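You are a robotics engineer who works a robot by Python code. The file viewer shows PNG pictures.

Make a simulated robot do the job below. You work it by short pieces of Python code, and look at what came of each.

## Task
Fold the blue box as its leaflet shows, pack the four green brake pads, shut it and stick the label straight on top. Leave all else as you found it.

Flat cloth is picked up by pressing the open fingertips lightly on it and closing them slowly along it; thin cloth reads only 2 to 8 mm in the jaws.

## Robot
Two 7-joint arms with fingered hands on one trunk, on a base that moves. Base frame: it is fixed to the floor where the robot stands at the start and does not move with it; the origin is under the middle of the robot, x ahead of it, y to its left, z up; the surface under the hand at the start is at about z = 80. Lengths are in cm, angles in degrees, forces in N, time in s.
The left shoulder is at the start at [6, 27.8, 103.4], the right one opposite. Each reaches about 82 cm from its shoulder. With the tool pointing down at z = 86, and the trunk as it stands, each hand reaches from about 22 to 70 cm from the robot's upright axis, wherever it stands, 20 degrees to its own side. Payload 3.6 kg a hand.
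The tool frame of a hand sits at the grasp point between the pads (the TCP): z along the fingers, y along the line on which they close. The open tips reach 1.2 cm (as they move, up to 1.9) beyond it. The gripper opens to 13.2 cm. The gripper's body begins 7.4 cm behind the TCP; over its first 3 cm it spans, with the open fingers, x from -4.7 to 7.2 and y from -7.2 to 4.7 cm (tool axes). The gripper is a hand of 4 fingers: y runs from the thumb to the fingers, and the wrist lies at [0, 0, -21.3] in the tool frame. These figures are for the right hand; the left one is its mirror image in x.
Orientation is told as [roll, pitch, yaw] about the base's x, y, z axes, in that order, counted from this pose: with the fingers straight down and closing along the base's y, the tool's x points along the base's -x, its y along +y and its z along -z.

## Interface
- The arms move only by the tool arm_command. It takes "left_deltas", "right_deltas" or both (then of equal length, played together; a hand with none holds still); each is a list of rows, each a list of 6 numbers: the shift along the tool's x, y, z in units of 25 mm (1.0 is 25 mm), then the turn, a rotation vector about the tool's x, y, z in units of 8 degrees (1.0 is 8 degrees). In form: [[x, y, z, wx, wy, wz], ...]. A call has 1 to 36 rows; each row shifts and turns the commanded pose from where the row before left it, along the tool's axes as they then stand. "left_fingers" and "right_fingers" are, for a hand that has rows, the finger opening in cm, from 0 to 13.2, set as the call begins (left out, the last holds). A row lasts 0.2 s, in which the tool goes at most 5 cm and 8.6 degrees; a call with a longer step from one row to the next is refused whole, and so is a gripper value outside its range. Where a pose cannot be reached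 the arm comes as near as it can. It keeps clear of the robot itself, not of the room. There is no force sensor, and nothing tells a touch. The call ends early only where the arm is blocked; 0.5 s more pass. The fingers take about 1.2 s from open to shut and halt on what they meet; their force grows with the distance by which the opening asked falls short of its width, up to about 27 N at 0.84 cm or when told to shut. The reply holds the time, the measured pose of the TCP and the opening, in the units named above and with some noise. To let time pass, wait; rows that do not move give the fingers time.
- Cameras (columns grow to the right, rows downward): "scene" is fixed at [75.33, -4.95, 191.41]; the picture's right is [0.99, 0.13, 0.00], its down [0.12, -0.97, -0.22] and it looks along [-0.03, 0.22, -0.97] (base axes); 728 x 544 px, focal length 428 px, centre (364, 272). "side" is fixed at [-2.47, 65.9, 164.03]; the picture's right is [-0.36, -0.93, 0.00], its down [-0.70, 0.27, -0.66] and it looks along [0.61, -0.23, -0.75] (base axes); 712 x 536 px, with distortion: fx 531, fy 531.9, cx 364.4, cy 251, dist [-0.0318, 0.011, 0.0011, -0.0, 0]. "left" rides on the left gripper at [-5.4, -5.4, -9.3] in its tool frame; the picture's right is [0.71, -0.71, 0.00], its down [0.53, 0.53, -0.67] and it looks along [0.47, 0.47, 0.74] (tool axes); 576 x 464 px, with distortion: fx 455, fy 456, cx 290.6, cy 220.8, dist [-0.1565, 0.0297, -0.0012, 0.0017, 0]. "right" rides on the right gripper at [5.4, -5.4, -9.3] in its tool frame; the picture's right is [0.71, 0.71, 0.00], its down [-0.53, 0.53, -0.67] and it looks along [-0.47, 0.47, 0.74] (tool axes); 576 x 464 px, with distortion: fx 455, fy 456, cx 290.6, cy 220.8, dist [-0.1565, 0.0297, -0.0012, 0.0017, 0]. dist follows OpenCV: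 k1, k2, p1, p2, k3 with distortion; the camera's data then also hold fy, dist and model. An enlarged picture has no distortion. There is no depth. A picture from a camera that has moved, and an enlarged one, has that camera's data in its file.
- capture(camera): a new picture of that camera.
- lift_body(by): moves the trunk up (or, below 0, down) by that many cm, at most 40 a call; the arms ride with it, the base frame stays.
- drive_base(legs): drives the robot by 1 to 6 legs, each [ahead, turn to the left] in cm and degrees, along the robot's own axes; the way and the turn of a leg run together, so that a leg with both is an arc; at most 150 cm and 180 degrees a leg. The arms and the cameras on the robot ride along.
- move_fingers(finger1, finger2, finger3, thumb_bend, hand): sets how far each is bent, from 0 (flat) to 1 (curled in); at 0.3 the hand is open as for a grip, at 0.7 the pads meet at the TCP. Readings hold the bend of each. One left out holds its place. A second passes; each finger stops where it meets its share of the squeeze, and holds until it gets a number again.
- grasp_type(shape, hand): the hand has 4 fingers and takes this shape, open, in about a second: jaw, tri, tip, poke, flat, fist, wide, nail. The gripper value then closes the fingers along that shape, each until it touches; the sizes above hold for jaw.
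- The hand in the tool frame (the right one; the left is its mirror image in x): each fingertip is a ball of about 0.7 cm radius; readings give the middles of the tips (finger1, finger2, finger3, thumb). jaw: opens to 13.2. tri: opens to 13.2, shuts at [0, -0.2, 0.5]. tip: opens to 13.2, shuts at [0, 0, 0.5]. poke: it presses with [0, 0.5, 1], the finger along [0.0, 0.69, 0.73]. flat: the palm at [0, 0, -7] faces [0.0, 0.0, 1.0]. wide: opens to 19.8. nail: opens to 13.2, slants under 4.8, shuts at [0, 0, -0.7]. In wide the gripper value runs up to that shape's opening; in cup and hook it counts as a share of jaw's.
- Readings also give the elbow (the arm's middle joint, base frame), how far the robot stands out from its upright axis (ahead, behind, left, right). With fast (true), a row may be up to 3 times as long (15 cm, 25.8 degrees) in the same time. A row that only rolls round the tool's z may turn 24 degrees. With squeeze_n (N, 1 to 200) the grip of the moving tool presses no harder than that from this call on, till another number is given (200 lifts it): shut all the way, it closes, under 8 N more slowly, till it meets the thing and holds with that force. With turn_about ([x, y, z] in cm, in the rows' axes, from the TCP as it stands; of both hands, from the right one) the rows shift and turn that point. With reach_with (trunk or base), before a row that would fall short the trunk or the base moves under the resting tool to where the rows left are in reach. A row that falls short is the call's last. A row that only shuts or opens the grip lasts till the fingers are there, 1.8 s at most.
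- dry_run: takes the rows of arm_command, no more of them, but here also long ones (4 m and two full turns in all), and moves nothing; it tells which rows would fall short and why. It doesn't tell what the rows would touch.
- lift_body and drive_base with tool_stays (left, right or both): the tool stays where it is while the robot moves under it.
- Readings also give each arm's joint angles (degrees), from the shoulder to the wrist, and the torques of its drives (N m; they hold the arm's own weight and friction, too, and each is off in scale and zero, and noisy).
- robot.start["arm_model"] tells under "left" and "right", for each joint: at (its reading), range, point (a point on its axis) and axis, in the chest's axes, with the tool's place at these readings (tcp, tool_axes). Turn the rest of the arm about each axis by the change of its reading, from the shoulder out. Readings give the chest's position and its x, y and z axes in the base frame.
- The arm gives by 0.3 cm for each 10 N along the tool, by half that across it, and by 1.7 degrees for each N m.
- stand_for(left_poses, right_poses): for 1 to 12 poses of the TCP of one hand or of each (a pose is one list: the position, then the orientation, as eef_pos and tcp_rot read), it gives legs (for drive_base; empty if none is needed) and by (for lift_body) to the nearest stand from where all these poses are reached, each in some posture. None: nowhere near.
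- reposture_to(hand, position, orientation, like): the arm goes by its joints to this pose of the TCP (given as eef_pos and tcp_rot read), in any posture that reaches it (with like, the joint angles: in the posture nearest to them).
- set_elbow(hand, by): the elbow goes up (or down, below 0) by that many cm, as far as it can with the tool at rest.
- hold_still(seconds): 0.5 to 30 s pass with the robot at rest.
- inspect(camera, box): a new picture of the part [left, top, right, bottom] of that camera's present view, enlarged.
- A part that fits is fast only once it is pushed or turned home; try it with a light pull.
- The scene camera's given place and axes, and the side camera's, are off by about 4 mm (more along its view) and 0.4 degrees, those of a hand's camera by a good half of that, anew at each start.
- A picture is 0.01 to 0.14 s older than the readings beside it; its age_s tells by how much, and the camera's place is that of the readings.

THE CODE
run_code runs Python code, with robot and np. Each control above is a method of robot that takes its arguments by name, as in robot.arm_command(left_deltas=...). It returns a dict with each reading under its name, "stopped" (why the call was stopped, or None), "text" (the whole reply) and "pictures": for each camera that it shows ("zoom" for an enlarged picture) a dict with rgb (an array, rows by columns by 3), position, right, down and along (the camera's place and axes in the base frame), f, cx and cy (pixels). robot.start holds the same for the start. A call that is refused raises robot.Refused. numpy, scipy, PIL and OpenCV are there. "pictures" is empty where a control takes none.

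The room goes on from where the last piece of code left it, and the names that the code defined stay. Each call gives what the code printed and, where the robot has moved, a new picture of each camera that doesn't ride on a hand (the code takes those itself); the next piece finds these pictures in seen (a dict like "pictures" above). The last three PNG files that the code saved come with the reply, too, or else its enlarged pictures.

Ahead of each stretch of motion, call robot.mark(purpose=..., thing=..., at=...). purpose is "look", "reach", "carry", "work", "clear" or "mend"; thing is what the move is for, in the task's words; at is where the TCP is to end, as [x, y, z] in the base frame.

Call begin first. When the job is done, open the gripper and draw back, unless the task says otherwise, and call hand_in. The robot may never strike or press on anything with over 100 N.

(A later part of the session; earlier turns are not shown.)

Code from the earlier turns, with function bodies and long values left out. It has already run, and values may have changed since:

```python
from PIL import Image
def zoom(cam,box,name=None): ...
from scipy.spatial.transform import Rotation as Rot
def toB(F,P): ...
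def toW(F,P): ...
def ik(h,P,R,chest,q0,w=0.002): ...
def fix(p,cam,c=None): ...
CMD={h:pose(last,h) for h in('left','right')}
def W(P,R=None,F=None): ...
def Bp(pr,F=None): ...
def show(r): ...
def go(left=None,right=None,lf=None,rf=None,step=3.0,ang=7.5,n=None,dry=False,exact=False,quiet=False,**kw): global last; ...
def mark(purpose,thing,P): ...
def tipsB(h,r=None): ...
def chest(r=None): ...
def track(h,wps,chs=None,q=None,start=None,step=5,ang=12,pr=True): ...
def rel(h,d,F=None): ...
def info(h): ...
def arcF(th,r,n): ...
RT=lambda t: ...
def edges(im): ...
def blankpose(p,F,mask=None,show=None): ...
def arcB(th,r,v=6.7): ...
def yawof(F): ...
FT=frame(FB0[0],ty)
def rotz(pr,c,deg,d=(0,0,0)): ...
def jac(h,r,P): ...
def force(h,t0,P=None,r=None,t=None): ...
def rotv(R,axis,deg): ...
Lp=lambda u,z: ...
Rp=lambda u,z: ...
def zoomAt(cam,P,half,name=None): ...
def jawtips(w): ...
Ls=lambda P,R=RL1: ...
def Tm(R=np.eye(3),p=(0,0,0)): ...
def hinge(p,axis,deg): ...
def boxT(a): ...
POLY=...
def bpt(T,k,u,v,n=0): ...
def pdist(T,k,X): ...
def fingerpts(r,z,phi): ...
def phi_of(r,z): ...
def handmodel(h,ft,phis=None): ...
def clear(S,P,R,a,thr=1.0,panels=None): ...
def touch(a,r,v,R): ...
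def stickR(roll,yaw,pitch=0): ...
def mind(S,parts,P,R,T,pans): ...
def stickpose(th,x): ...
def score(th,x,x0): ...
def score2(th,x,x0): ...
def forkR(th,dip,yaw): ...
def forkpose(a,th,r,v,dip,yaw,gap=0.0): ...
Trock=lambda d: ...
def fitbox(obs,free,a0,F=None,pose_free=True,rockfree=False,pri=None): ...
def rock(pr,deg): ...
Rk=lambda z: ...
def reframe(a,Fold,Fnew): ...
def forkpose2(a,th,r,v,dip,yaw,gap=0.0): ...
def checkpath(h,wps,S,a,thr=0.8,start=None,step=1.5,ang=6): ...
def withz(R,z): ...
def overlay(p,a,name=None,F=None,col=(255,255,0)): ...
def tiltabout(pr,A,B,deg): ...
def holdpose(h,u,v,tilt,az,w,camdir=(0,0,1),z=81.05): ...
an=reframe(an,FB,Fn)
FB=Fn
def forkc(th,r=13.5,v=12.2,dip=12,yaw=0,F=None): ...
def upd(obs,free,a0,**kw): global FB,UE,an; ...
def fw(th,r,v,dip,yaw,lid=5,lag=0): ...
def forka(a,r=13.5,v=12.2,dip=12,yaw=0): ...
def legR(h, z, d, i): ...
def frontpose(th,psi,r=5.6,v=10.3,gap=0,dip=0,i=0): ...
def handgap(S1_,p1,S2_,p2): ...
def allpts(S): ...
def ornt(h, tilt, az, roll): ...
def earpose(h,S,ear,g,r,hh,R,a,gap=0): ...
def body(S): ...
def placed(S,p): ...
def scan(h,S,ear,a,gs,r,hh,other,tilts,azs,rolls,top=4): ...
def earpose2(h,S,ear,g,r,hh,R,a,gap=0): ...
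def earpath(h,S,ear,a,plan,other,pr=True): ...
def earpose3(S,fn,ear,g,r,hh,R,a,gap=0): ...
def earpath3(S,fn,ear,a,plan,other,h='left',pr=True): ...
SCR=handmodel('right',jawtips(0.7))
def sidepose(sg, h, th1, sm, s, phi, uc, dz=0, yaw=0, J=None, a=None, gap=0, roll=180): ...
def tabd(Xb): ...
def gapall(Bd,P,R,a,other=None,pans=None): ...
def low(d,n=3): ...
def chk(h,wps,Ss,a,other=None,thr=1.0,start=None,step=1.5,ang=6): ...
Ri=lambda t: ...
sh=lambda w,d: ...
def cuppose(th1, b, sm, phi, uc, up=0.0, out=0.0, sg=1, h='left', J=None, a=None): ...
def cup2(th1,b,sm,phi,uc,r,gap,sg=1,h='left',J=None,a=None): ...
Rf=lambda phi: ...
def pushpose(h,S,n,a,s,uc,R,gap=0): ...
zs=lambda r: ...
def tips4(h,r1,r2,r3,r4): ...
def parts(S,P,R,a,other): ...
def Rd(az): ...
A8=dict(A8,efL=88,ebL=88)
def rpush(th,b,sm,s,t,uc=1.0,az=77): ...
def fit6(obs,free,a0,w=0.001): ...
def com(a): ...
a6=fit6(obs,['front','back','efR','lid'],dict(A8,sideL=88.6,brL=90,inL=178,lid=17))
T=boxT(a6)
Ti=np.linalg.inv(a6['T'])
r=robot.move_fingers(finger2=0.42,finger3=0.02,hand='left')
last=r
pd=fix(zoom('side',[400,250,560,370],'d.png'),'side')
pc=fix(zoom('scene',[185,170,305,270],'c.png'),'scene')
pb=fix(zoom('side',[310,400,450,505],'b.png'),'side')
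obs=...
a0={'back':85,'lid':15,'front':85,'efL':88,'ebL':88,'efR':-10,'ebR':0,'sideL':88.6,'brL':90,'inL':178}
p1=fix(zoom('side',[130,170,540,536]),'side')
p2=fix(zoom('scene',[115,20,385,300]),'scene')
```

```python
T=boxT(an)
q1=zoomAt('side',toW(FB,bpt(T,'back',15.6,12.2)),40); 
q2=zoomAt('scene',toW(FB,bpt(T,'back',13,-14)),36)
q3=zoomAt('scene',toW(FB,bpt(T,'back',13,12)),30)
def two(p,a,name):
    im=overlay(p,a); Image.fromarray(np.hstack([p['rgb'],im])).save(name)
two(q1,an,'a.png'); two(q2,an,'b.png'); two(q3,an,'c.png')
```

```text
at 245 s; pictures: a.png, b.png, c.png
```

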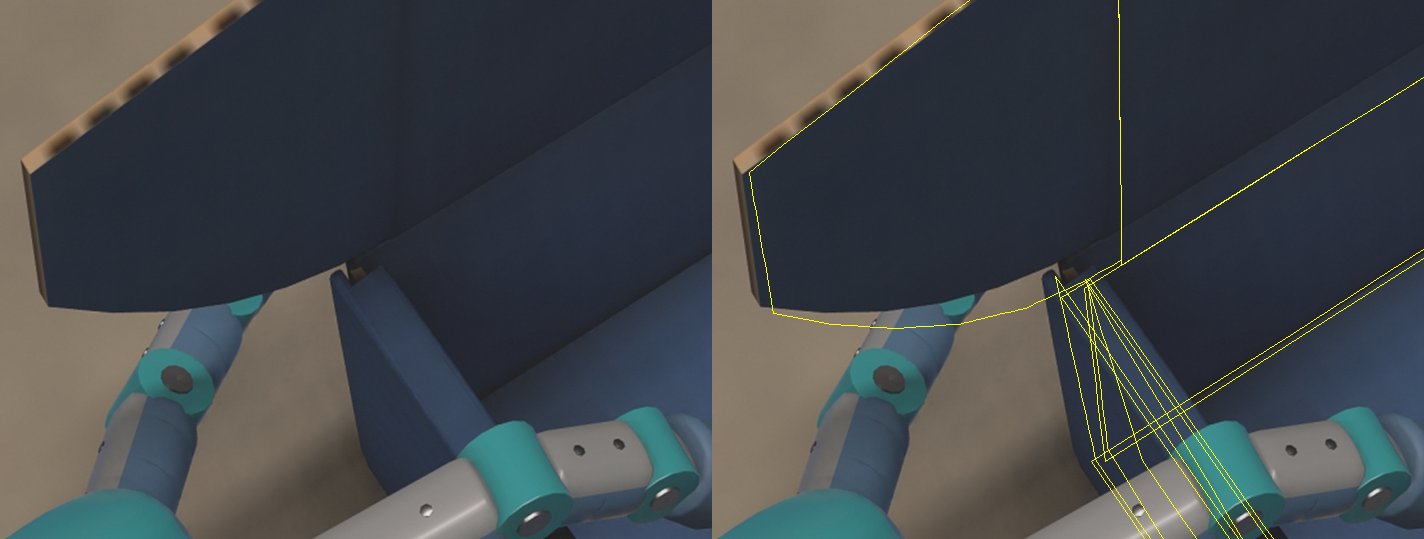

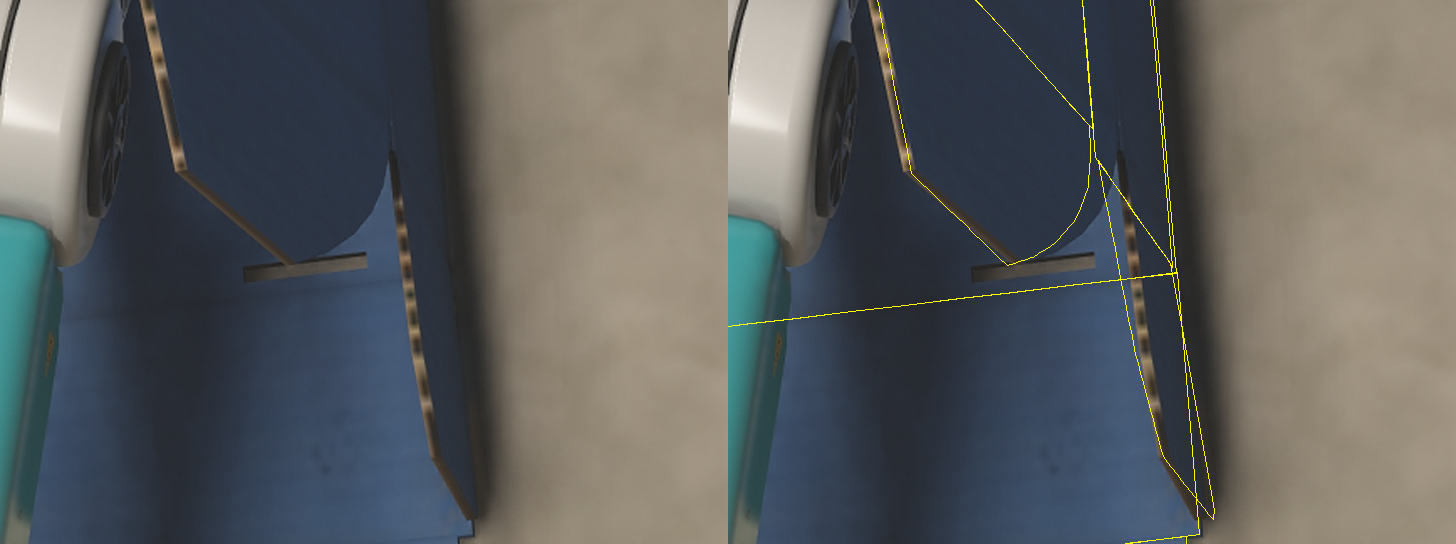

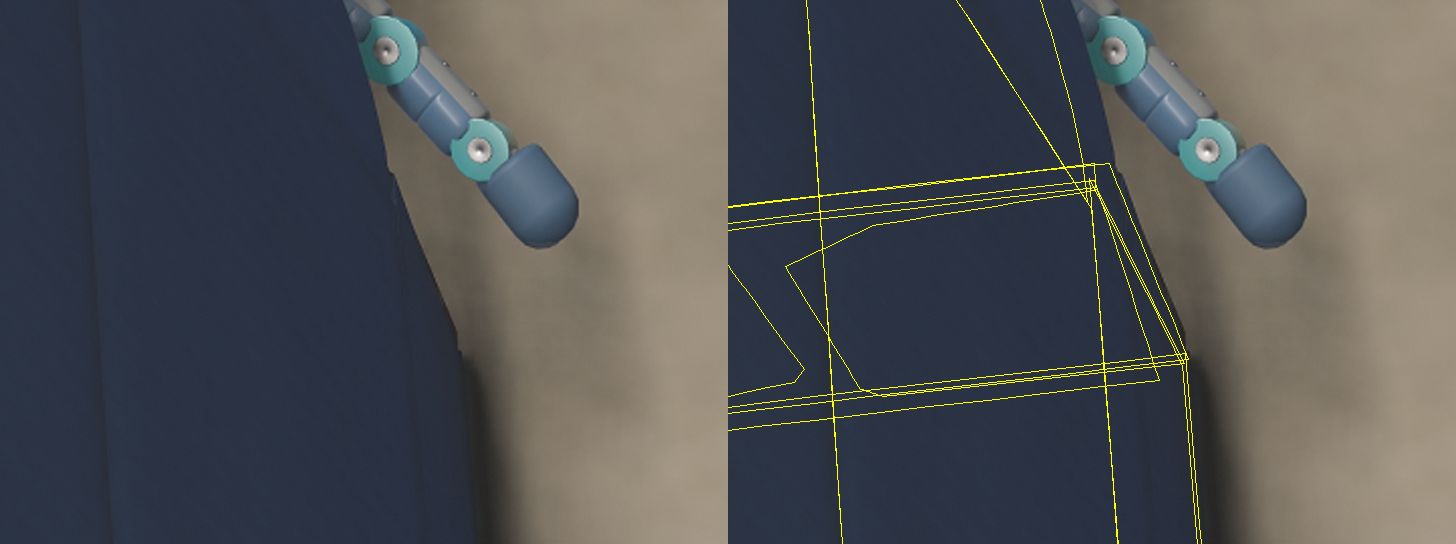

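```python
obs=[(pc,'inR',7.48,-27.8,(513,476)),(pc,'base',4.28,-11.87,(425,177)),(pc,'sideR',8.15,-19.95,(517,321)),(pc,'wingR',28.35,-17.9,(357,124)),
(pd,'inR',-7.48,-27.8,(667,448)),(pd,'wingR',28.35,-17.9,(329,23)),(pd,'efR',-13.8,-19.8,(597,522)),
(pb,'sideL',-8.15,19.95,(304,373)),(pb,'sideL',-8.15,12.42,(305,451)),(pb,'front',-15.45,12.2,(326,380)),(pb,'inL',-7.8,20.55,(316,345)),
(q2,'back',15.62,-11.43,(390,150)),(q2,'ebR',14.95,-17.4,(431,457)),(q2,'wingR',22.65,-17.9,(293,262)),(q2,'wingR',28.35,-17.9,(184,170)),(q2,'base',4.28,-11.87,(305,268)),
(q1,'wingL',28.35,17.9,(32,174)),(q1,'wingL',22.65,17.9,(49,305))]
upd(obs,['back','lid','front','efR','ebR','sideR','wingL','wingR'],dict(an,back=86,lid=12,ebR=0))
print({k:round(float(v),1) for k,v in an.items() if k!='T'})
A9=dict(an); A9.pop('T')
for w in (5,7):
  for tilt in (15,25,35):
    for az in (-90,-65,-45):
        P,R,J,C=holdpose('left',1.8,1.5,tilt,az,w); S=handmodel('left',tips4(J) if 0 else J)
        print(w,tilt,az,P,low(gapall(allpts(S),P,R,A9,None,[k for k in POLY if k!='base']),3),C[:,:2].round(1).tolist())
```

```text
pose [ 0.05 -0.15 -0.35] rock -0.0 {'back': np.float64(87.8), 'lid': np.float64(12.4), 'front': np.float64(83.7), 'efR': np.float64(-6.5), 'ebR': np.float64(-2.7), 'sideR': np.float64(0.3), 'wingL': np.float64(0.2), 'wingR': np.float64(-2.1)} res [0.17 0.25 0.28 0.32 0.06 0.12 0.11 0.33 0.22 0.11 0.16 0.43 2.46 0.23 0.27 0.23 0.26 0.29]
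in table frame [-18.63  -3.54   0.  ] yaw -5.5 edge [array([ -0.81, -22.64,   0.  ]), array([-3.29,  3.24,  0.  ]), array([-5.78, 29.13,  0.  ])] robot [-42.44  -1.6    0.  ]
{'back': 87.8, 'lid': 12.4, 'front': 83.7, 'efL': 88.0, 'ebL': 88.0, 'efR': -6.5, 'ebR': -2.7, 'sideL': 88.6, 'brL': 90.0, 'inL': 178.0, 'sideR': 0.3, 'wingL': 0.2, 'wingR': -2.1}
5 15 -90 [ 1.8  -0.54 82.11] [(-2.1, 'lid'), (-2.1, 'tuck'), (0.33, 'table')] [[-0.4, 1.5], [4.0, 1.5]]
5 15 -65 [ 2.66 -0.35 82.11] [(-0.66, 'tuck'), (-0.64, 'lid'), (0.23, 'back')] [[-0.2, 0.5], [3.8, 2.5]]
5 15 -45 [ 3.24  0.06 82.11] [(-1.88, 'lid'), (-0.35, 'back'), (0.32, 'tuck')] [[0.2, -0.1], [3.4, 3.1]]
5 25 -90 [ 1.8  -0.33 82.45] [(-1.94, 'lid'), (-1.87, 'tuck'), (-1.08, 'wingL')] [[4.0, 1.5], [-0.4, 1.5]]
5 25 -65 [ 2.57 -0.16 82.45] [(0.33, 'table'), (0.71, 'back'), (0.73, 'lid')] [[-0.2, 0.5], [3.8, 2.5]]
5 25 -45 [ 3.09  0.21 82.45] [(-0.69, 'lid'), (0.33, 'table'), (0.42, 'back')] [[3.4, 3.1], [0.2, -0.1]]
5 35 -90 [ 1.8  -0.06 82.75] [(-1.66, 'wingL'), (-1.6, 'lid'), (-0.94, 'tuck')] [[-0.4, 1.5], [4.0, 1.5]]
5 35 -65 [ 2.46  0.09 82.75] [(0.33, 'table'), (1.12, 'lid'), (1.23, 'back')] [[-0.2, 0.5], [3.8, 2.5]]
5 35 -45 [ 2.9   0.4  82.75] [(0.33, 'table'), (1.0, 'lid'), (1.27, 'back')] [[0.2, -0.1], [3.4, 3.1]]
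7 15 -90 [ 1.8  -1.23 82.3 ] [(-2.13, 'tuck'), (-2.11, 'lid'), (0.33, 'table')] [[-1.2, 1.5], [4.8, 1.5]]
7 15 -65 [ 2.95 -0.97 82.3 ] [(-0.97, 'tuck'), (-0.94, 'lid'), (-0.42, 'back')] [[-0.9, 0.3], [4.5, 2.7]]
7 15 -45 [ 3.73 -0.43 82.3 ] [(-1.37, 'lid'), (-0.93, 'back'), (-0.19, 'tuck')] [[-0.3, -0.6], [3.9, 3.6]]
7 25 -90 [ 1.8  -0.97 82.75] [(-1.99, 'lid'), (-1.96, 'tuck'), (-0.72, 'wingL')] [[4.8, 1.5], [-1.2, 1.5]]
7 25 -65 [ 2.84 -0.74 82.75] [(-0.01, 'lid'), (0.17, 'back'), (0.33, 'table')] [[-0.9, 0.3], [4.5, 2.7]]
7 25 -45 [ 3.54 -0.24 82.75] [(-1.19, 'lid'), (-0.34, 'back'), (0.33, 'table')] [[3.9, 3.6], [-0.3, -0.6]]
7 35 -90 [ 1.8  -0.63 83.15] [(-1.73, 'lid'), (-1.73, 'wingL'), (-1.29, 'tuck')] [[-1.2, 1.5], [4.8, 1.5]]
7 35 -65 [ 2.7  -0.43 83.15] [(0.33, 'table'), (0.41, 'lid'), (0.75, 'back')] [[-0.9, 0.3], [4.5, 2.7]]
7 35 -45 [ 3.31 -0.01 83.15] [(0.1, 'back'), (0.32, 'lid'), (0.33, 'table')] [[-0.3, -0.6], [3.9, 3.6]]
at 245 s; pictures: none, as the robot has not moved
```

```python
obs=[o for o in obs if not(o[1]=='ebR')]
upd(obs,['back','lid','front','efR','sideR','wingL','wingR'],dict(an,back=86,lid=12,ebR=-2))
A9={k:float(v) for k,v in an.items() if k!='T'}; A9['sideR']=0
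PH,RH,JH,CH=holdpose('left',1.8,1.8,34,-62,5); SH=handmodel('left',JH); OH=placed(SH,W(PH,RH)) 
print(OH[:2],PH, low(gapall(allpts(SH),PH,RH,A9,None,[k for k in POLY if k!='base']),4))
Pc,Rc=Bp(CMD['right']); 
for ro in range(-180,181,15):
    d=np.degrees(Rot.from_matrix(ornt('right',55,77,ro).T@Rc).magnitude())
    if d<20: print('roll now',ro,d)
```

```text
pose [-0.04  0.14  0.31] rock 0.0 {'back': np.float64(88.2), 'lid': np.float64(11.5), 'front': np.float64(84.5), 'efR': np.float64(-7.7), 'sideR': np.float64(0.1), 'wingL': np.float64(-0.7), 'wingR': np.float64(-1.0)} res [0.06 0.1  0.15 0.17 0.11 0.09 0.02 0.17 0.12 0.01 0.18 0.61 0.07 0.1  0.08 0.09 0.11]
in table frame [-18.66  -3.4    0.  ] yaw -5.2 edge [array([ -0.89, -22.77,   0.  ]), array([-3.23,  3.12,  0.  ]), array([-5.58, 29.01,  0.  ])] robot [-42.41  -1.51   0.  ]
[[35.23 50.21 90.28  0.8 ]
 [35.7  49.97 89.89  0.8 ]] [ 2.54  0.4  82.72] [(0.33, 'table'), (0.99, 'lid'), (1.09, 'back'), (2.51, 'brL')]
roll now -15 12.316820564767774
roll now 0 9.644444540910946
at 245 s; pictures: none, as the robot has not moved
```

```python
OH=placed(SH,(PH,RH))
for ro in (-90,-110,-130,-150,180):
    print('roll',ro)
    plan=[(0,5.6,3.5,50,100,ro,1.0),(30,5.6,3.5,50,97,ro,0),(60,5.6,3.5,50,92,ro,0),(90,5.6,3.5,50,85,ro,0),(125,5.6,3.5,50,78,ro,0),(158,5.6,3.5,50,73,ro,0)]
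    EB=earpath('right',SCR,'ebR',A9,plan,OH)
```

```text
roll -90
ebR 0 [ 12.18 -18.15  83.83] contact r,h (np.float64(6.8), np.float64(7.0)) [(2.21, 'table'), (3.21, 'sideR'), (3.45, 'brR')]
ebR 30 [  7.4  -18.52  83.98] contact r,h (np.float64(7.0), np.float64(6.0)) [(2.1, 'sideR'), (2.19, 'brR'), (2.28, 'inR')]
ebR 60 [  4.22 -16.81  84.07] contact r,h (np.float64(6.3), np.float64(4.4)) [(2.2, 'sideR'), (2.35, 'wingR'), (2.46, 'table')]
ebR 90 [  2.58 -13.93  84.12] contact r,h (np.float64(6.3), np.float64(4.0)) [(2.16, 'wingR'), (2.25, 'sideR'), (2.51, 'table')]
ebR 125 [  2.63 -10.63  84.12] contact r,h (np.float64(4.9), np.float64(4.5)) [(1.64, 'wingR'), (2.17, 'efR'), (2.24, 'base')]
ebR 158 [ 4.09 -8.11 84.07] contact r,h (np.float64(4.6), np.float64(5.7)) [(0.63, 'wingR'), (0.94, 'lid'), (1.16, 'back')]
roll -110
ebR 0 [ 12.8  -18.15  83.81] contact r,h (np.float64(7.8), np.float64(6.7)) [(1.99, 'table'), (3.97, 'sideR'), (4.25, 'brR')]
ebR 30 [  7.49 -18.58  83.97] contact r,h (np.float64(7.6), np.float64(5.5)) [(1.89, 'sideR'), (1.92, 'brR'), (1.94, 'inR')]
ebR 60 [  4.17 -16.73  84.08] contact r,h (np.float64(6.6), np.float64(4.1)) [(2.0, 'sideR'), (2.23, 'brR'), (2.26, 'table')]
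ebR 90 [  2.58 -13.96  84.12] contact r,h (np.float64(5.1), np.float64(4.2)) [(2.04, 'sideR'), (2.18, 'wingR'), (2.3, 'table')]
ebR 125 [  2.63 -10.64  84.12] contact r,h (np.float64(5.3), np.float64(4.7)) [(0.8, 'efR'), (1.67, 'wingR'), (2.04, 'base')]
ebR 158 [ 4.39 -7.99 84.07] contact r,h (np.float64(5.2), np.float64(6.0)) [(0.33, 'wingR'), (0.78, 'back'), (1.03, 'efR')]
roll -130
ebR 0 [ 12.97 -18.15  83.8 ] contact r,h (np.float64(8.6), np.float64(5.8)) [(1.88, 'table'), (4.12, 'sideR'), (4.51, 'brR')]
ebR 30 [  7.33 -18.48  83.98] contact r,h (np.float64(7.7), np.float64(4.5)) [(1.8, 'brR'), (1.8, 'inR'), (1.8, 'sideR')]
ebR 60 [  4.08 -16.57  84.08] contact r,h (np.float64(5.3), np.float64(4.7)) [(1.9, 'sideR'), (2.07, 'brR'), (2.16, 'table')]
ebR 90 [  2.58 -14.05  84.12] contact r,h (np.float64(5.5), np.float64(4.7)) [(1.94, 'sideR'), (2.2, 'table'), (2.25, 'wingR')]
ebR 125 [  2.69 -10.55  84.12] contact r,h (np.float64(5.8), np.float64(4.7)) [(1.51, 'efR'), (1.63, 'wingR'), (1.94, 'base')]
ebR 158 [ 4.26 -8.05 84.07] contact r,h (np.float64(3.3), np.float64(4.3)) [(0.38, 'back'), (0.46, 'wingR'), (1.2, 'lid')]
roll -150
ebR 0 [ 12.38 -18.15  83.82] contact r,h (np.float64(8.3), np.float64(4.4)) [(1.94, 'table'), (3.52, 'sideR'), (3.74, 'brR')]
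ebR 30 [  6.97 -18.27  83.99] contact r,h (np.float64(7.6), np.float64(3.7)) [(1.85, 'sideR'), (1.86, 'brR'), (1.87, 'inR')]
ebR 60 [  4.18 -16.74  84.08] contact r,h (np.float64(5.7), np.float64(4.7)) [(1.94, 'sideR'), (2.1, 'brR'), (2.2, 'table')]
ebR 90 [  2.58 -14.07  84.12] contact r,h (np.float64(5.9), np.float64(4.7)) [(1.98, 'sideR'), (2.24, 'table'), (2.3, 'wingR')]
ebR 125 [  2.75 -10.47  84.12] contact r,h (np.float64(4.8), np.float64(3.7)) [(1.6, 'wingR'), (1.73, 'back'), (1.98, 'base')]
ebR 158 [ 4.03 -8.14 84.08] contact r,h (np.float64(1.5), np.float64(6.8)) [(0.51, 'back'), (0.67, 'lid'), (0.7, 'wingR')]
roll 180
ebR 0 [ 12.18 -18.15  83.83] contact r,h (np.float64(6.8), np.float64(7.0)) [(1.9, 'table'), (3.21, 'sideR'), (3.45, 'brR')]
ebR 30 [  7.4  -18.52  83.98] contact r,h (np.float64(7.0), np.float64(6.0)) [(2.04, 'table'), (2.1, 'sideR'), (2.19, 'brR')]
ebR 60 [  4.22 -16.81  84.07] contact r,h (np.float64(6.3), np.float64(4.4)) [(2.14, 'table'), (2.2, 'sideR'), (2.35, 'wingR')]
ebR 90 [  2.58 -13.93  84.12] contact r,h (np.float64(6.3), np.float64(4.0)) [(1.93, 'inR'), (2.16, 'wingR'), (2.19, 'table')]
ebR 125 [  2.63 -10.63  84.12] contact r,h (np.float64(4.9), np.float64(4.5)) [(1.64, 'wingR'), (1.93, 'inR'), (2.19, 'table')]
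ebR 158 [ 4.09 -8.11 84.07] contact r,h (np.float64(4.6), np.float64(5.7)) [(0.63, 'wingR'), (0.94, 'lid'), (1.16, 'back')]
at 245 s; pictures: none, as the robot has not moved
```

```python
A10=dict(A9,ebR=85)
Bd=allpts(SCR); res=[]
for t in (10,20,30,40):
  for az in (60,90,120,150):
    for ro in (-120,-150,180,150,120):
      for hh in (4,5):
        R=ornt('right',t,az,ro); P,a2,c=earpose2('right',SCR,'efR',158,5.8,hh,R,A10,0); d=gapall(Bd,P,R,a2,OH,[k for k in POLY if k!='efR'])
        res.append((round(min(d.values()),2),t,az,ro,hh,P.round(1).tolist(),tuple(float(x) for x in c),low(d,2)))
res.sort(reverse=True)
for r in [r for r in res if r[6][0]>3.5][:16]: print(r)
```

```text
(np.float64(1.67), 10, 90, 180, 4, [-3.6, -8.0, 85.1], (6.5, 6.3), [(1.67, 'front'), (2.11, 'ebR')])
(np.float64(1.65), 10, 90, 180, 5, [-4.0, -7.9, 86.0], (6.5, 6.8), [(1.65, 'front'), (2.57, 'hand')])
(np.float64(1.65), 10, 60, 150, 4, [-3.4, -8.1, 85.1], (6.6, 6.7), [(1.65, 'front'), (2.25, 'ebR')])
(np.float64(1.65), 10, 60, -120, 4, [-3.4, -8.1, 85.1], (6.6, 6.7), [(1.65, 'front'), (2.25, 'ebR')])
(np.float64(1.54), 10, 90, 150, 5, [-3.6, -8.0, 86.1], (5.3, 7.2), [(1.54, 'front'), (2.57, 'hand')])
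(np.float64(1.54), 10, 90, -120, 5, [-3.6, -8.0, 86.1], (5.3, 7.2), [(1.54, 'front'), (2.57, 'hand')])
(np.float64(1.52), 10, 60, 150, 5, [-3.9, -7.9, 86.1], (6.5, 6.6), [(1.52, 'front'), (2.68, 'hand')])
(np.float64(1.52), 10, 60, -120, 5, [-3.9, -7.9, 86.1], (6.5, 6.6), [(1.52, 'front'), (2.68, 'hand')])
(np.float64(1.48), 10, 90, 150, 4, [-3.1, -8.2, 85.1], (5.1, 7.3), [(1.48, 'front'), (2.1, 'hand')])
(np.float64(1.48), 10, 90, -120, 4, [-3.1, -8.2, 85.1], (5.1, 7.3), [(1.48, 'front'), (2.1, 'hand')])
(np.float64(1.44), 20, 90, 180, 4, [-3.8, -8.0, 85.0], (6.2, 6.6), [(1.44, 'front'), (1.61, 'ebR')])
(np.float64(1.43), 20, 90, 150, 5, [-3.7, -8.1, 86.0], (4.9, 7.2), [(1.43, 'front'), (3.03, 'ebR')])
(np.float64(1.43), 20, 90, -120, 5, [-3.7, -8.1, 86.0], (4.9, 7.2), [(1.43, 'front'), (3.03, 'ebR')])
(np.float64(1.39), 20, 60, 150, 4, [-3.3, -8.2, 85.1], (6.1, 6.7), [(1.39, 'front'), (1.92, 'ebR')])
(np.float64(1.39), 20, 60, -120, 4, [-3.3, -8.2, 85.1], (6.1, 6.7), [(1.39, 'front'), (1.92, 'ebR')])
(np.float64(1.38), 10, 60, 120, 5, [-3.4, -8.1, 86.1], (5.1, 7.5), [(1.38, 'front'), (2.64, 'hand')])
at 245 s; pictures: none, as the robot has not moved
```

```python
q,e,pts=ik('right',CMD['right'][0],CMD['right'][1],chest(),np.array(last['right_joint angles'])); print([toB(FB,p).round(1).tolist() for p in pts])
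ro=180
plan=[(-2,5.8,3.5,50,110,ro,1.0),(30,5.6,3.5,50,100,ro,0),(60,5.6,3.5,50,92,ro,0),(90,5.6,3.5,50,86,ro,0),(125,5.6,3.5,50,80,ro,0),(158,5.6,3.3,52,76,ro,0)]
EB=earpath('right',SCR,'ebR',A9,plan,OH)
plan=[(-8,5.8,3.6,25,90,ro,1.0),(30,5.8,3.6,24,90,ro,0),(60,5.8,3.6,22,90,ro,0),(90,5.8,3.6,20,90,ro,0),(125,5.8,3.6,20,90,ro,0),(158,5.8,3.6,18,90,ro,0)]
EF=earpath('right',SCR,'efR',A10,plan,OH)
for sgn in (-1,1):
    pre=[W((1.0,-6,89),ornt('right',52,85,sgn*20)),W((1.5,-16,89),ornt('right',50,90,sgn*70)),W((4,-24,87),ornt('right',50,98,sgn*125)),W((11,-23,86),ornt('right',50,108,sgn*170))]
    print(sgn); track('right',pre+EB+EF)
```

```text
[[-37.5, -22.7, 107.2], [-35.3, -29.1, 107.9], [-28.0, -33.6, 104.0], [-9.5, -41.4, 94.9], [-4.6, -33.1, 95.1], [0.3, -14.4, 97.8], [0.6, -9.9, 94.7]]
ebR -2 [ 12.24 -18.2   83.83] contact r,h (np.float64(6.9), np.float64(6.5)) [(1.9, 'table'), (3.5, 'sideR'), (3.76, 'brR')]
ebR 30 [  7.36 -18.48  83.98] contact r,h (np.float64(7.0), np.float64(6.0)) [(2.05, 'table'), (2.1, 'sideR'), (2.19, 'brR')]
ebR 60 [  4.22 -16.81  84.07] contact r,h (np.float64(6.3), np.float64(4.4)) [(2.14, 'table'), (2.2, 'sideR'), (2.35, 'wingR')]
ebR 90 [  2.59 -13.92  84.12] contact r,h (np.float64(6.3), np.float64(4.0)) [(1.93, 'inR'), (2.06, 'wingR'), (2.19, 'table')]
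ebR 125 [  2.63 -10.66  84.12] contact r,h (np.float64(4.9), np.float64(4.5)) [(1.42, 'wingR'), (1.93, 'inR'), (2.19, 'table')]
ebR 158 [ 4.1  -8.13 83.86] contact r,h (np.float64(4.6), np.float64(5.5)) [(0.42, 'wingR'), (0.93, 'lid'), (1.06, 'back')]
efR -8 [-13.72 -17.49  83.66] contact r,h (np.float64(4.7), np.float64(8.0)) [(4.01, 'front'), (4.5, 'sideR'), (4.8, 'brR')]
efR 30 [ -8.46 -19.08  84.17] contact r,h (np.float64(6.3), np.float64(6.9)) [(2.44, 'sideR'), (2.46, 'brR'), (2.59, 'inR')]
efR 60 [ -4.82 -17.66  84.52] contact r,h (np.float64(7.3), np.float64(6.4)) [(2.81, 'sideR'), (3.23, 'brR'), (3.49, 'inR')]
efR 90 [ -2.67 -14.33  84.73] contact r,h (np.float64(4.1), np.float64(6.7)) [(0.77, 'ebR'), (2.93, 'front'), (3.04, 'sideR')]
efR 125 [ -2.11 -11.31  84.79] contact r,h (np.float64(4.9), np.float64(7.3)) [(0.24, 'ebR'), (3.09, 'base'), (3.13, 'sideR')]
efR 158 [-3.59 -8.04 84.65] contact r,h (np.float64(6.2), np.float64(6.7)) [(1.37, 'ebR'), (1.61, 'front'), (2.85, 'hand')]
-1
right [ 1. -6. 89.] q [ 54.  57. -49. 118.  90. -48.  96.] err 0.0 elbow [-13. -49.  99.] wrist [ -0. -23. 102.]
right [  1.5 -16.   89. ] q [ 42.  66. -36. 114. 108. -59.  22.] err 0.0 elbow [-18. -54.  99.] wrist [  1. -32. 103.]
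right [  4. -24.  87.] q [ 36.  63. -25.  98. 115. -78. -56.] err 0.0 elbow [-19. -54.  97.] wrist [  6. -40. 101.]
right [ 11. -23.  86.] q [  51.   48.  -28.   69.  110.  -95. -116.] err 0.0 elbow [-12. -46.  96.] wrist [ 16. -39. 100.]
right [ 12.24 -18.2   83.83] q [  55.   41.  -31.   63.  106.  -93. -128.] err 0.0 elbow [-10. -42.  95.] wrist [ 18. -34.  98.]
right [  7.36 -18.48  83.98] q [  41.   48.  -26.   88.  105.  -82. -111.] err 0.0 elbow [-15. -48.  93.] wrist [ 10. -35.  98.]
right [  4.22 -16.81  84.07] q [ 34.  51. -24. 103.  99. -73. -97.] err 0.0 elbow [-18. -50.  92.] wrist [  5. -33.  98.]
right [  2.59 -13.92  84.12] q [ 32.  50. -26. 112.  90. -67. -84.] err 0.0 elbow [-19. -50.  91.] wrist [  1. -30.  98.]
right [  2.63 -10.66  84.12] q [ 33.  46. -28. 115.  80. -64. -71.] err 0.0 elbow [-18. -48.  89.] wrist [ -0. -27.  98.]
right [ 4.1  -8.13 83.86] q [ 34.  42. -30. 114.  74. -62. -66.] err 0.0 elbow [-17. -46.  88.] wrist [  0. -24.  97.]
right [-13.72 -17.49  83.66] q [  20.   32.  -12.  144.   70. -115.  -63.] err 0.9 elbow [-24. -44.  82.] wrist [-13. -26. 103.]
right [ -8.46 -19.08  84.17] q [  24.   34.   -9.  136.   72. -115.  -69.] err 0.0 elbow [-22. -44.  84.] wrist [ -8. -28. 104.]
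right [ -4.82 -17.66  84.52] q [  31.   33.  -13.  128.   70. -115.  -69.] err 0.0 elbow [-18. -43.  85.] wrist [ -5. -26. 104.]
right [ -2.67 -14.33  84.73] q [  37.   29.  -19.  122.   66. -115.  -67.] err 0.0 elbow [-15. -40.  86.] wrist [ -3. -22. 105.]
right [ -2.11 -11.31  84.79] q [  41.   26.  -22.  120.   63. -114.  -66.] err 0.0 elbow [-14. -38.  87.] wrist [ -2. -19. 105.]
right [-3.59 -8.04 84.65] q [  44.   23.  -28.  120.   61. -115.  -60.] err 0.0 elbow [-13. -35.  87.] wrist [ -4. -15. 105.]
1
right [ 1. -6. 89.] q [ 53.  56. -48. 118.  90. -49. 136.] err 0.0 elbow [-13. -49.  98.] wrist [ -0. -23. 102.]
right [  1.5 -16.   89. ] q [ 47.  70. -43. 114. 113. -54. 159.] err 0.0 elbow [-17. -54. 102.] wrist [  2. -32. 103.]
right [  4. -24.  87.] q [ 72.  80. -83.  99. 148. -54. 172.] err 0.0 elbow [-17. -54. 111.] wrist [  6. -40. 101.]
right [ 11. -23.  86.] q [  76.   36.  -99.   12.  164. -105.  172.] err 10.5 elbow [ -5. -36. 101.] wrist [ 22. -42.  95.]
right [ 12.24 -18.2   83.83] q [ 73.  32. -97.  12. 164. -99. 172.] err 14.4 elbow [ -6. -34.  99.] wrist [ 22. -39.  91.]
right [  7.36 -18.48  83.98] q [ 68.  33. -91.  12. 164. -99. 172.] err 18.6 elbow [ -7. -36.  97.] wrist [ 20. -42.  86.]
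right [  4.22 -16.81  84.07] q [ 63.  32. -84.  12. 164. -95. 172.] err 22.6 elbow [ -8. -36.  95.] wrist [ 18. -42.  82.]
right [  2.59 -13.92  84.12] q [ 59.  28. -78.  12. 164. -90. 172.] err 25.5 elbow [ -8. -34.  93.] wrist [ 16. -39.  78.]
right [  2.63 -10.66  84.12] q [ 57.  22. -71.  12. 164. -82. 172.] err 27.4 elbow [ -9. -32.  91.] wrist [ 15. -34.  75.]
right [ 4.1  -8.13 83.86] q [ 55.  17. -65.  12. 164. -74. 172.] err 27.0 elbow [-10. -30.  90.] wrist [ 14. -30.  73.]
right [-13.72 -17.49  83.66] q [  60.   33. -102.   12.  164.  -99.  172.] err 37.0 elbow [ -9. -37.  93.] wrist [ 15. -45.  78.]
right [ -8.46 -19.08  84.17] q [  65.   36. -105.   12.  164.  -99.  172.] err 35.5 elbow [ -8. -38.  96.] wrist [ 17. -46.  84.]
right [ -4.82 -17.66  84.52] q [  69.   34. -106.   12.  164.  -97.  172.] err 33.3 elbow [ -7. -37.  97.] wrist [ 19. -43.  86.]
right [ -2.67 -14.33  84.73] q [  71.   30. -106.   12.  164.  -92.  172.] err 33.8 elbow [ -6. -34.  97.] wrist [ 20. -39.  87.]
right [ -2.11 -11.31  84.79] q [  70.   27. -104.   12.  164.  -88.  172.] err 34.4 elbow [ -6. -32.  97.] wrist [ 20. -35.  86.]
right [-3.59 -8.04 84.65] q [  70.   22. -102.   12.  164.  -84.  172.] err 36.4 elbow [ -6. -30.  95.] wrist [ 20. -31.  83.]
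at 245 s; pictures: none, as the robot has not moved
```

```python
PH,RH,JH,CH=holdpose('left',1.8,1.8,34,-62,5,camdir=(-0.883,-0.469,0)); SH=handmodel('left',JH); OH=placed(SH,(PH,RH))
print(PH,CH,np.degrees(Rot.from_matrix(ornt('left',34,-62,90).T@RH).magnitude()),parts(SH,PH,RH,A9,None))
Pl,Rl=Bp(CMD['left']); print(Pl, np.degrees(Rot.from_matrix(ornt('left',56,-80,135).T@Rl).magnitude()))
Snow=handmodel('left',np.array(last['left_fingertips']))
LA=[W(Pl+(0,0.6,1.1),Rl),W(Pl+(-1.0,4.5,3.2),Rl),W(Pl+(-3.5,7.5,6.0),ornt('left',54,-78,130))]
chk('left',LA,[Snow],A9,None,thr=0.6)
LB=[W((-4.5,17,94.5),ornt('left',48,-72,115)),W((-2.5,9,94),ornt('left',40,-66,98)),W(PH+(-1.0,1.5,6),RH),W(PH+(0,0,1.5),RH)]
Smid=handmodel('left',tips4('left',7,3.2,7,3.2))
chk('left',LB[:1],[Snow],A9,None,thr=1.0,start=LA[-1])
chk('left',LB[1:2],[Smid],A9,None,thr=1.0,start=LB[0])
chk('left',LB[2:],[SH],A9,None,thr=1.0,start=LB[1])
track('left',LA+LB+[W(PH,RH)])
RA=[W((1.2,-1,87.5),ornt('right',54,80,-10)),W((0.5,-6,89.5),ornt('right',52,85,-30))]
RB=[W((1.0,-16,89.5),ornt('right',50,90,-80)),W((4,-24,87.5),ornt('right',50,98,-130)),W((11,-23.5,85.5),ornt('right',50,108,-170)),sh(EB[0],(0.5,-0.5,0))]
chk('right',RA+RB,[SCR],A9,None,thr=1.0)
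```

```text
[ 2.54  0.4  82.72] [[-0.19  0.74 81.05]
 [ 3.79  2.86 81.05]] 0.020949845967800657 {'f1': [(2.58, 'base'), (2.84, 'table')], 'f2': [(0.99, 'lid'), (1.09, 'back')], 'f3': [(0.07, 'base'), (0.33, 'table')], 'th': [(0.07, 'base'), (0.33, 'table')], 'palm': [(2.4, 'lid'), (2.51, 'brL')], 'wrist': [(3.14, 'lid'), (3.16, 'wingL')], 'cam': [(1.96, 'front'), (8.15, 'brL')]}
[ 1.32 13.11 83.93] 15.595115205074425
left worst (0.74, 'sideL')
left worst (5.63, 'wingL')
left worst (2.66, 'brL')
  6 / 10 [ 1.64  1.75 88.28] [(0.95, 'lid'), (3.14, 'back')]
  7 / 10 [ 1.94  1.3  86.93] [(0.88, 'lid'), (2.45, 'back')]
  8 / 10 [ 2.24  0.85 85.57] [(0.81, 'lid'), (1.96, 'back')]
  9 / 10 [ 2.54  0.4  84.22] [(0.74, 'lid'), (1.4, 'back')]
left worst (0.74, 'lid')
left [ 1.32 13.71 85.03] q [ 44.  45. -34.  95. -72.  74. 121.] err 0.0 elbow [-21.  46.  92.] wrist [ 4. 31. 97.]
left [ 0.32 17.61 87.13] q [ 42.  50. -30.  97. -68.  77. 120.] err 0.0 elbow [-22.  49.  93.] wrist [ 3. 35. 99.]
left [-2.18 20.61 89.93] q [ 31.  63. -22. 117. -74.  62. 144.] err 0.0 elbow [-29.  54.  96.] wrist [ -6.  37. 102.]
left [-4.5 17.  94.5] q [ 89.  86. -87. 131. -63.  29. 172.] err 0.0 elbow [-26.  54. 116.] wrist [ -9.  32. 109.]
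left [-2.5  9.  94. ] q [ 136.   53. -136.  128.  -20.    2.  172.] err 0.0 elbow [-19.  38. 131.] wrist [ -8.  21. 110.]
left [ 1.54  1.9  88.72] q [ 133.   31. -134.  113.    4.    0.  172.] err 0.0 elbow [-14.  27. 129.] wrist [ -4.  12. 106.]
left [ 2.54  0.4  84.22] q [ 126.   25. -133.  108.    3.   -3.  171.] err 0.0 elbow [-12.  25. 125.] wrist [ -3.  11. 102.]
left [ 2.54  0.4  82.72] q [ 124.   25. -133.  107.    2.   -4.  171.] err 0.0 elbow [-11.  25. 124.] wrist [ -3.  11. 100.]
  0 / 37 [ 1.31  1.71 86.25] [(0.87, 'wingR'), (1.79, 'lid')]
right worst (0.87, 'wingR')
at 245 s; pictures: none, as the robot has not moved
```

```python
res=[]
for u in (0.3,0.8,1.3):
 for v in (0,1,2):
  for tilt in (16,20,24,28):
    for az in (-75,-65,-55,-45):
        a_=np.radians(az); P,R,J,C=holdpose('left',u,v,tilt,az,5,camdir=(-np.cos(a_),-np.sin(a_),0))
        d=gapall(allpts(SH),P,R,A9,None,[k for k in POLY if k!='base']); d.pop('table')
        res.append((round(min(d.values()),2),u,v,tilt,az,low(d,3)))
res.sort(reverse=True)
for u in (0.3,0.8,1.3):
  for v in (0,1,2):
    print([r for r in res if r[1]==u and r[2]==v][0])
```

```text
(np.float64(1.61), 0.3, 0, 20, -55, [(1.61, 'back'), (1.69, 'lid'), (1.78, 'front')])
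(np.float64(1.36), 0.3, 1, 16, -55, [(1.36, 'back'), (1.55, 'lid'), (1.64, 'tuck')])
(np.float64(1.17), 0.3, 2, 16, -45, [(1.17, 'back'), (1.36, 'lid'), (1.39, 'front')])
(np.float64(1.36), 0.8, 0, 24, -55, [(1.36, 'back'), (1.39, 'lid'), (1.53, 'brL')])
(np.float64(1.11), 0.8, 1, 20, -55, [(1.11, 'back'), (1.2, 'lid'), (1.21, 'brL')])
(np.float64(0.97), 0.8, 2, 20, -45, [(0.97, 'back'), (1.06, 'front'), (1.07, 'lid')])
(np.float64(1.06), 1.3, 0, 28, -55, [(1.06, 'inL'), (1.07, 'brL'), (1.11, 'lid')])
(np.float64(0.78), 1.3, 1, 24, -45, [(0.78, 'back'), (0.81, 'lid'), (0.87, 'front')])
(np.float64(0.71), 1.3, 2, 24, -45, [(0.71, 'brL'), (0.71, 'inL'), (0.78, 'back')])
at 245 s; pictures: none, as the robot has not moved
```

```python
az=-50; a_=np.radians(az); PH,RH,JH,CH=holdpose('left',0.8,1.6,20,az,5,camdir=(-np.cos(a_),-np.sin(a_),0)); OH=placed(SH,(PH,RH))
print(PH,CH,parts(SH,PH,RH,A9,None))
LA=[W(Pl+(0,0.6,1.1),Rl),W(Pl+(-1.0,4.3,3.2),Rl),W(Pl+(-3.5,6.5,6.5),ornt('left',53,-84,140))]
LB=[W((-4.0,15,94.5),ornt('left',42,-72,155)),W((-2.0,7,93.5),ornt('left',28,-58,172)),W(PH+(-1.0,0.6,6),RH),W(PH+(0,0,1.5),RH)]
chk('left',LA,[Snow],A9,None,thr=0.6)
chk('left',LB[:1],[Snow],A9,None,thr=1.0,start=LA[-1])
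chk('left',LB[1:2],[Smid],A9,None,thr=1.0,start=LB[0])
chk('left',LB[2:],[SH],A9,None,thr=1.0,start=LB[1])
track('left',LA+LB+[W(PH,RH)])
go(left=LA+LB+[W(PH+(0,0,-1.4),RH)],right=RA+RB,dry=True);
for th1,sm,s,phi in((84,66,3.5,40),(84,95,3.5,65),(85,110,3.5,78),(85,130,3.5,90)):
    JF=jawtips(8.2); P,R,a=sidepose(-1,'right',th1,sm,s,phi,0,J=JF,a=dict(A9,ebR=85,efR=85)); SF=handmodel('right',JF)
    print(th1,sm,P,low(gapall(allpts(SF),P,R,a,OH),5), low(gapall(allpts(SH),PH,RH,a,None,['inR']),2))
```

```text
[ 2.05  0.11 82.29] [[-0.92  0.15 81.05]
 [ 2.52  3.05 81.05]] {'f1': [(0.07, 'base'), (0.33, 'table')], 'f2': [(1.61, 'base'), (1.87, 'table')], 'f3': [(1.02, 'back'), (1.11, 'lid')], 'th': [(0.07, 'base'), (0.33, 'table')], 'palm': [(2.4, 'lid'), (4.24, 'front')], 'wrist': [(2.41, 'tuck'), (2.43, 'lid')], 'cam': [(1.15, 'brL'), (1.15, 'inL')]}
left worst (0.84, 'sideL')
  1 / 5 [-2.91 17.76 92.06] [(0.59, 'wingL'), (5.46, 'brL')]
  2 / 5 [-3.27 16.84 92.87] [(0.06, 'wingL'), (5.17, 'brL')]
  3 / 5 [-3.64 15.92 93.69] [(0.26, 'wingL'), (5.01, 'lid')]
  4 / 5 [-4.  15.  94.5] [(0.51, 'wingL'), (4.1, 'lid')]
left worst (0.06, 'wingL')
left worst (1.35, 'lid')
  6 / 9 [ 1.41  0.5  86.66] [(0.99, 'lid'), (2.3, 'tuck')]
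  7 / 9 [ 1.73  0.3  85.23] [(0.92, 'lid'), (1.91, 'back')]
  8 / 9 [ 2.05  0.11 83.79] [(0.85, 'lid'), (1.22, 'back')]
left worst (0.85, 'lid')
left [ 1.32 13.71 85.03] q [ 44.  45. -34.  95. -72.  74. 121.] err 0.0 elbow [-21.  46.  92.] wrist [ 4. 31. 97.]
left [ 0.32 17.41 87.13] q [ 42.  50. -30.  98. -68.  77. 120.] err 0.0 elbow [-22.  49.  93.] wrist [ 3. 35. 99.]
left [-2.18 19.61 90.43] q [ 35.  59. -23. 114. -73.  68. 130.] err 0.0 elbow [-27.  52.  95.] wrist [ -4.  37. 103.]
left [-4.  15.  94.5] q [ 49.  59. -29. 128. -89.  72. 153.] err 0.0 elbow [-22.  51.  99.] wrist [ -8.  29. 110.]
left [-2.   7.  93.5] q [  69.   42.  -46.  122. -105.   86.  168.] err 0.0 elbow [-13.  42. 102.] wrist [ -7.  15. 112.]
left [ 1.05  0.71 88.29] q [  75.   27.  -57.  106. -112.   88.  167.] err 0.0 elbow [-10.  34. 101.] wrist [ -4.   6. 108.]
left [ 2.05  0.11 83.79] q [  72.   26.  -61.  102. -117.   84.  165.] err 0.0 elbow [-10.  33.  99.] wrist [ -3.   6. 104.]
left [ 2.05  0.11 82.29] q [  70.   25.  -62.  101. -118.   83.  165.] err 0.0 elbow [-10.  33.  98.] wrist [ -3.   6. 102.]
28 rows; every row is in reach
left fingertips at the last pose, as now bent (base frame): [[25.0, 45.0, 79.6], [35.0, 41.5, 82.0], [43.2, 48.6, 84.5], [34.2, 48.0, 79.9]]
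right fingertips at the last pose, as now bent (base frame): [[48.7, 30.5, 83.0], [48.3, 31.3, 84.1], [49.4, 32.1, 84.1], [49.9, 31.3, 83.1]]
84 66 [  0.   -12.88  88.37] [(0.0, 'inR'), (0.83, 'sideR'), (1.19, 'efR'), (1.22, 'ebR'), (1.73, 'brR')] [(0.33, 'table'), (3.99, 'inR')]
84 95 [  0.  -12.6  88. ] [(-0.0, 'inR'), (1.54, 'sideR'), (1.72, 'wingR'), (1.79, 'brR'), (1.96, 'efR')] [(0.33, 'table'), (0.96, 'inR')]
85 110 [  0.   -12.43  87.72] [(0.0, 'inR'), (1.62, 'wingR'), (1.77, 'tuck'), (1.79, 'sideR'), (1.85, 'brR')] [(0.33, 'table'), (0.84, 'inR')]
85 130 [  0.   -12.58  87.12] [(-0.8, 'tuck'), (-0.0, 'inR'), (1.66, 'wingR'), (1.84, 'lid'), (2.05, 'sideR')] [(0.33, 'table'), (2.36, 'inR')]
at 245 s; pictures: scene, side
```

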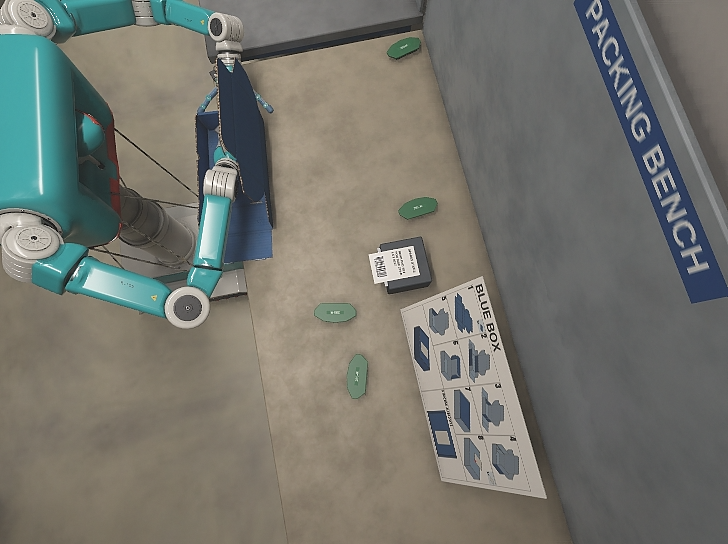

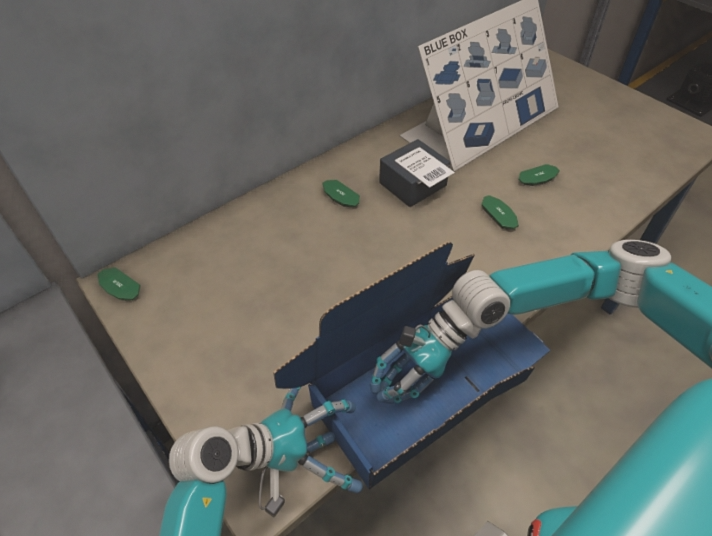

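```python
LA=[W(Pl+(0,0.6,1.1),Rl),W(Pl+(-1.2,4.3,3.2),Rl),W(Pl+(-4.3,7.0,6.5),ornt('left',53,-86,140))]
LB=[W((-4.6,17.5,93.8),ornt('left',46,-80,150)),W((-2.6,8,93.8),ornt('left',29,-60,171)),W(PH+(-1.2,0.5,6),RH),W(PH+(-0.3,0,2.5),RH)]
chk('left',LA,[Snow],A9,None,thr=0.6); chk('left',LB[:1],[Snow],A9,None,thr=1.0,start=LA[-1]); chk('left',LB[1:2],[Smid],A9,None,thr=1.0,start=LB[0])
mark('clear','blue box left wall',LA[-1][0])
go(left=LA,right=RA,step=2.2);
if not last.get('stopped'):
    mark('reach','blue box: hold the base, back right ear',RB[-1][0])
    go(left=LB,right=RB,lf=5,step=2.2,squeeze_n=200);
info('left'); info('right')
p1=fix(zoom('side',[130,170,540,536]),'side'); overlay(p1,A9,'o1.png')
p2=fix(zoom('scene',[135,40,385,290]),'scene'); overlay(p2,A9,'o2.png')
```

```text
left worst (0.75, 'sideL')
left worst (1.15, 'wingL')
left worst (1.9, 'lid')
left B [-2.95 19.97 90.63] err [ 0.02 -0.14  0.2 ] ang 0.2 w 8.18 q [35, 61, -23, 115, -70, 69, 129]
right B [ 0.47 -5.93 89.5 ] err [-0.03  0.07  0.  ] ang 0.3 w 0.57 q [56, 59, -52, 120, 91, -46, 87]
left B [ 1.79  0.07 85.06] err [ 0.05 -0.04  0.27] ang 0.2 w 4.97 q [74, 26, -61, 103, -114, 84, 167]
right B [ 12.87 -18.74  83.89] err [ 0.13 -0.04  0.06] ang 0.1 w 0.57 q [56, 41, -32, 60, 107, -94, -129]
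left tips [[-1.17, 0.15, 83.81], [1.56, -3.03, 85.41], [5.07, -0.19, 85.31], [2.26, 3.0, 83.82]] tool [[-3.18, -0.03, 0.5], [0.03, 3.1, 0.42], [3.25, -0.07, 0.55], [-0.01, -3.18, 0.51]] tq [11.93, 4.2, 8.64, 1.16, 0.08, -0.09, 0.05]
right tips [[12.21, -19.04, 83.02], [11.94, -18.25, 84.01], [13.23, -17.67, 84.02], [13.48, -18.62, 83.06]] tool [[1.01, 0.02, 0.52], [0.08, 0.92, 0.52], [-0.97, -0.02, 0.59], [0.06, -0.93, 0.46]] tq [12.96, 6.71, 2.76, 5.06, 0.53, 0.17, -0.02]
at 252 s; pictures: scene, side, o1.png, o2.png
```

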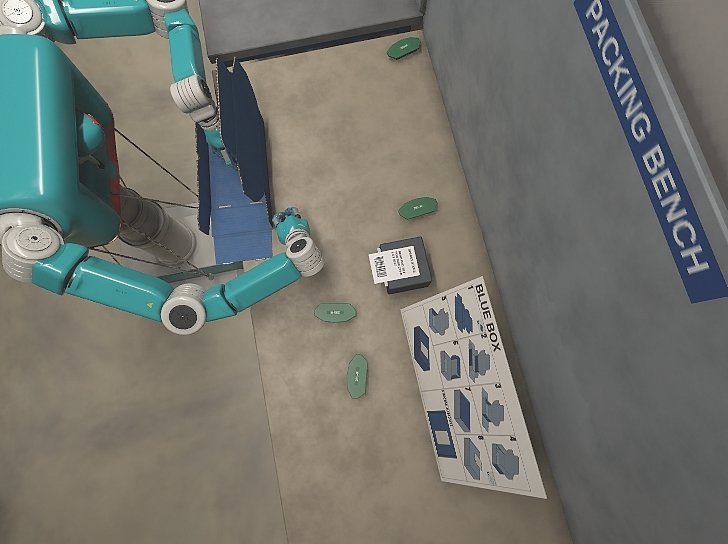

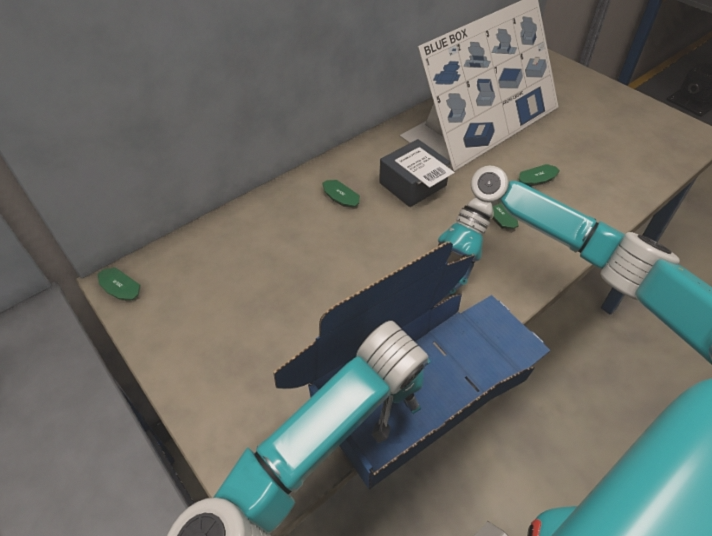

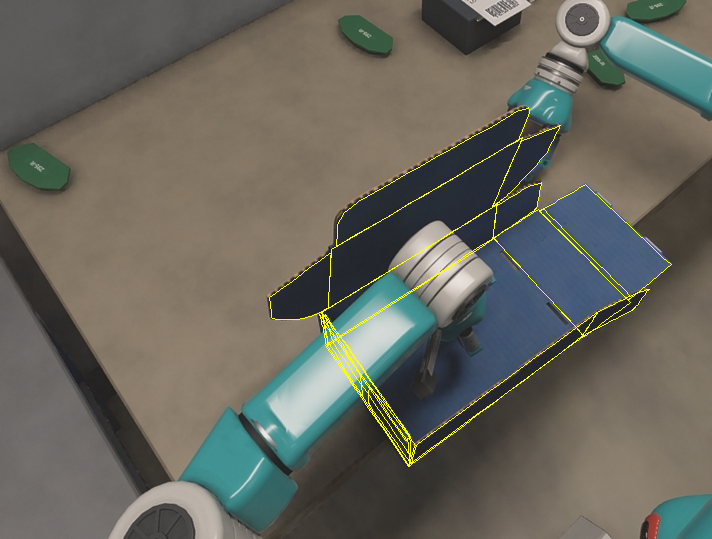

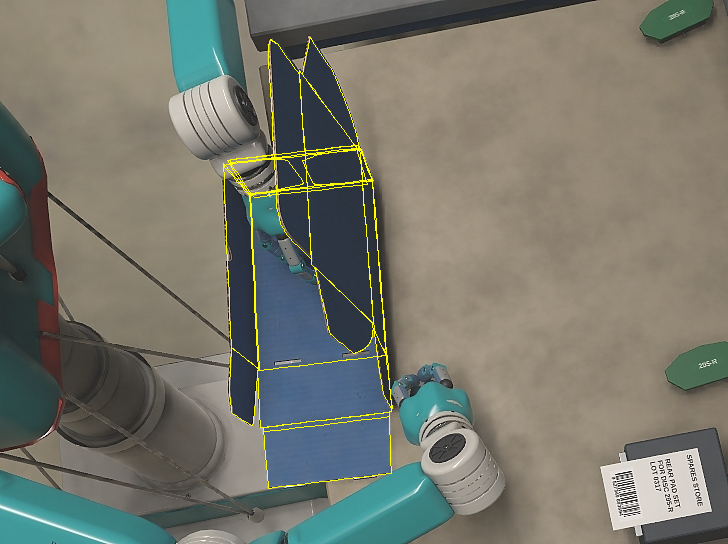

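```python
tL0=np.array(last['left_joint torques']); tR0=np.array(last['right_joint torques'])
HP=W(PH+(0,0,-1.45),RH)
mark('work','blue box: hold the base',HP[0])
go(left=[W(PH,RH),HP],step=1.2); info('left'); print('F',force('left',tL0))
print(tipsB('left'))
```

```text
left B [ 2.22  0.15 82.21] err [0.17 0.04 1.37] ang 0.7 w 5.14 q [72, 26, -64, 101, -117, 82, 165]
right B [ 12.75 -18.71  84.  ] err [ 0.   -0.01  0.17] ang 0.2 w 0.57 q [56, 41, -32, 60, 107, -93, -129]
left tips [[-0.61, 0.24, 81.08], [1.98, -2.95, 82.54], [5.49, -0.11, 82.48], [2.62, 2.99, 81.19]] tool [[-3.02, -0.02, 0.4], [0.03, 3.1, 0.42], [3.25, -0.07, 0.55], [-0.03, -3.03, 0.33]] tq [5.49, 2.04, -2.45, -0.95, 0.59, 0.23, 0.12]
F [  3.06  -5.53 -24.91]
[[-0.61  0.24 81.08]
 [ 1.98 -2.95 82.54]
 [ 5.49 -0.11 82.48]
 [ 2.62  2.99 81.19]]
at 254 s; pictures: scene, side
```

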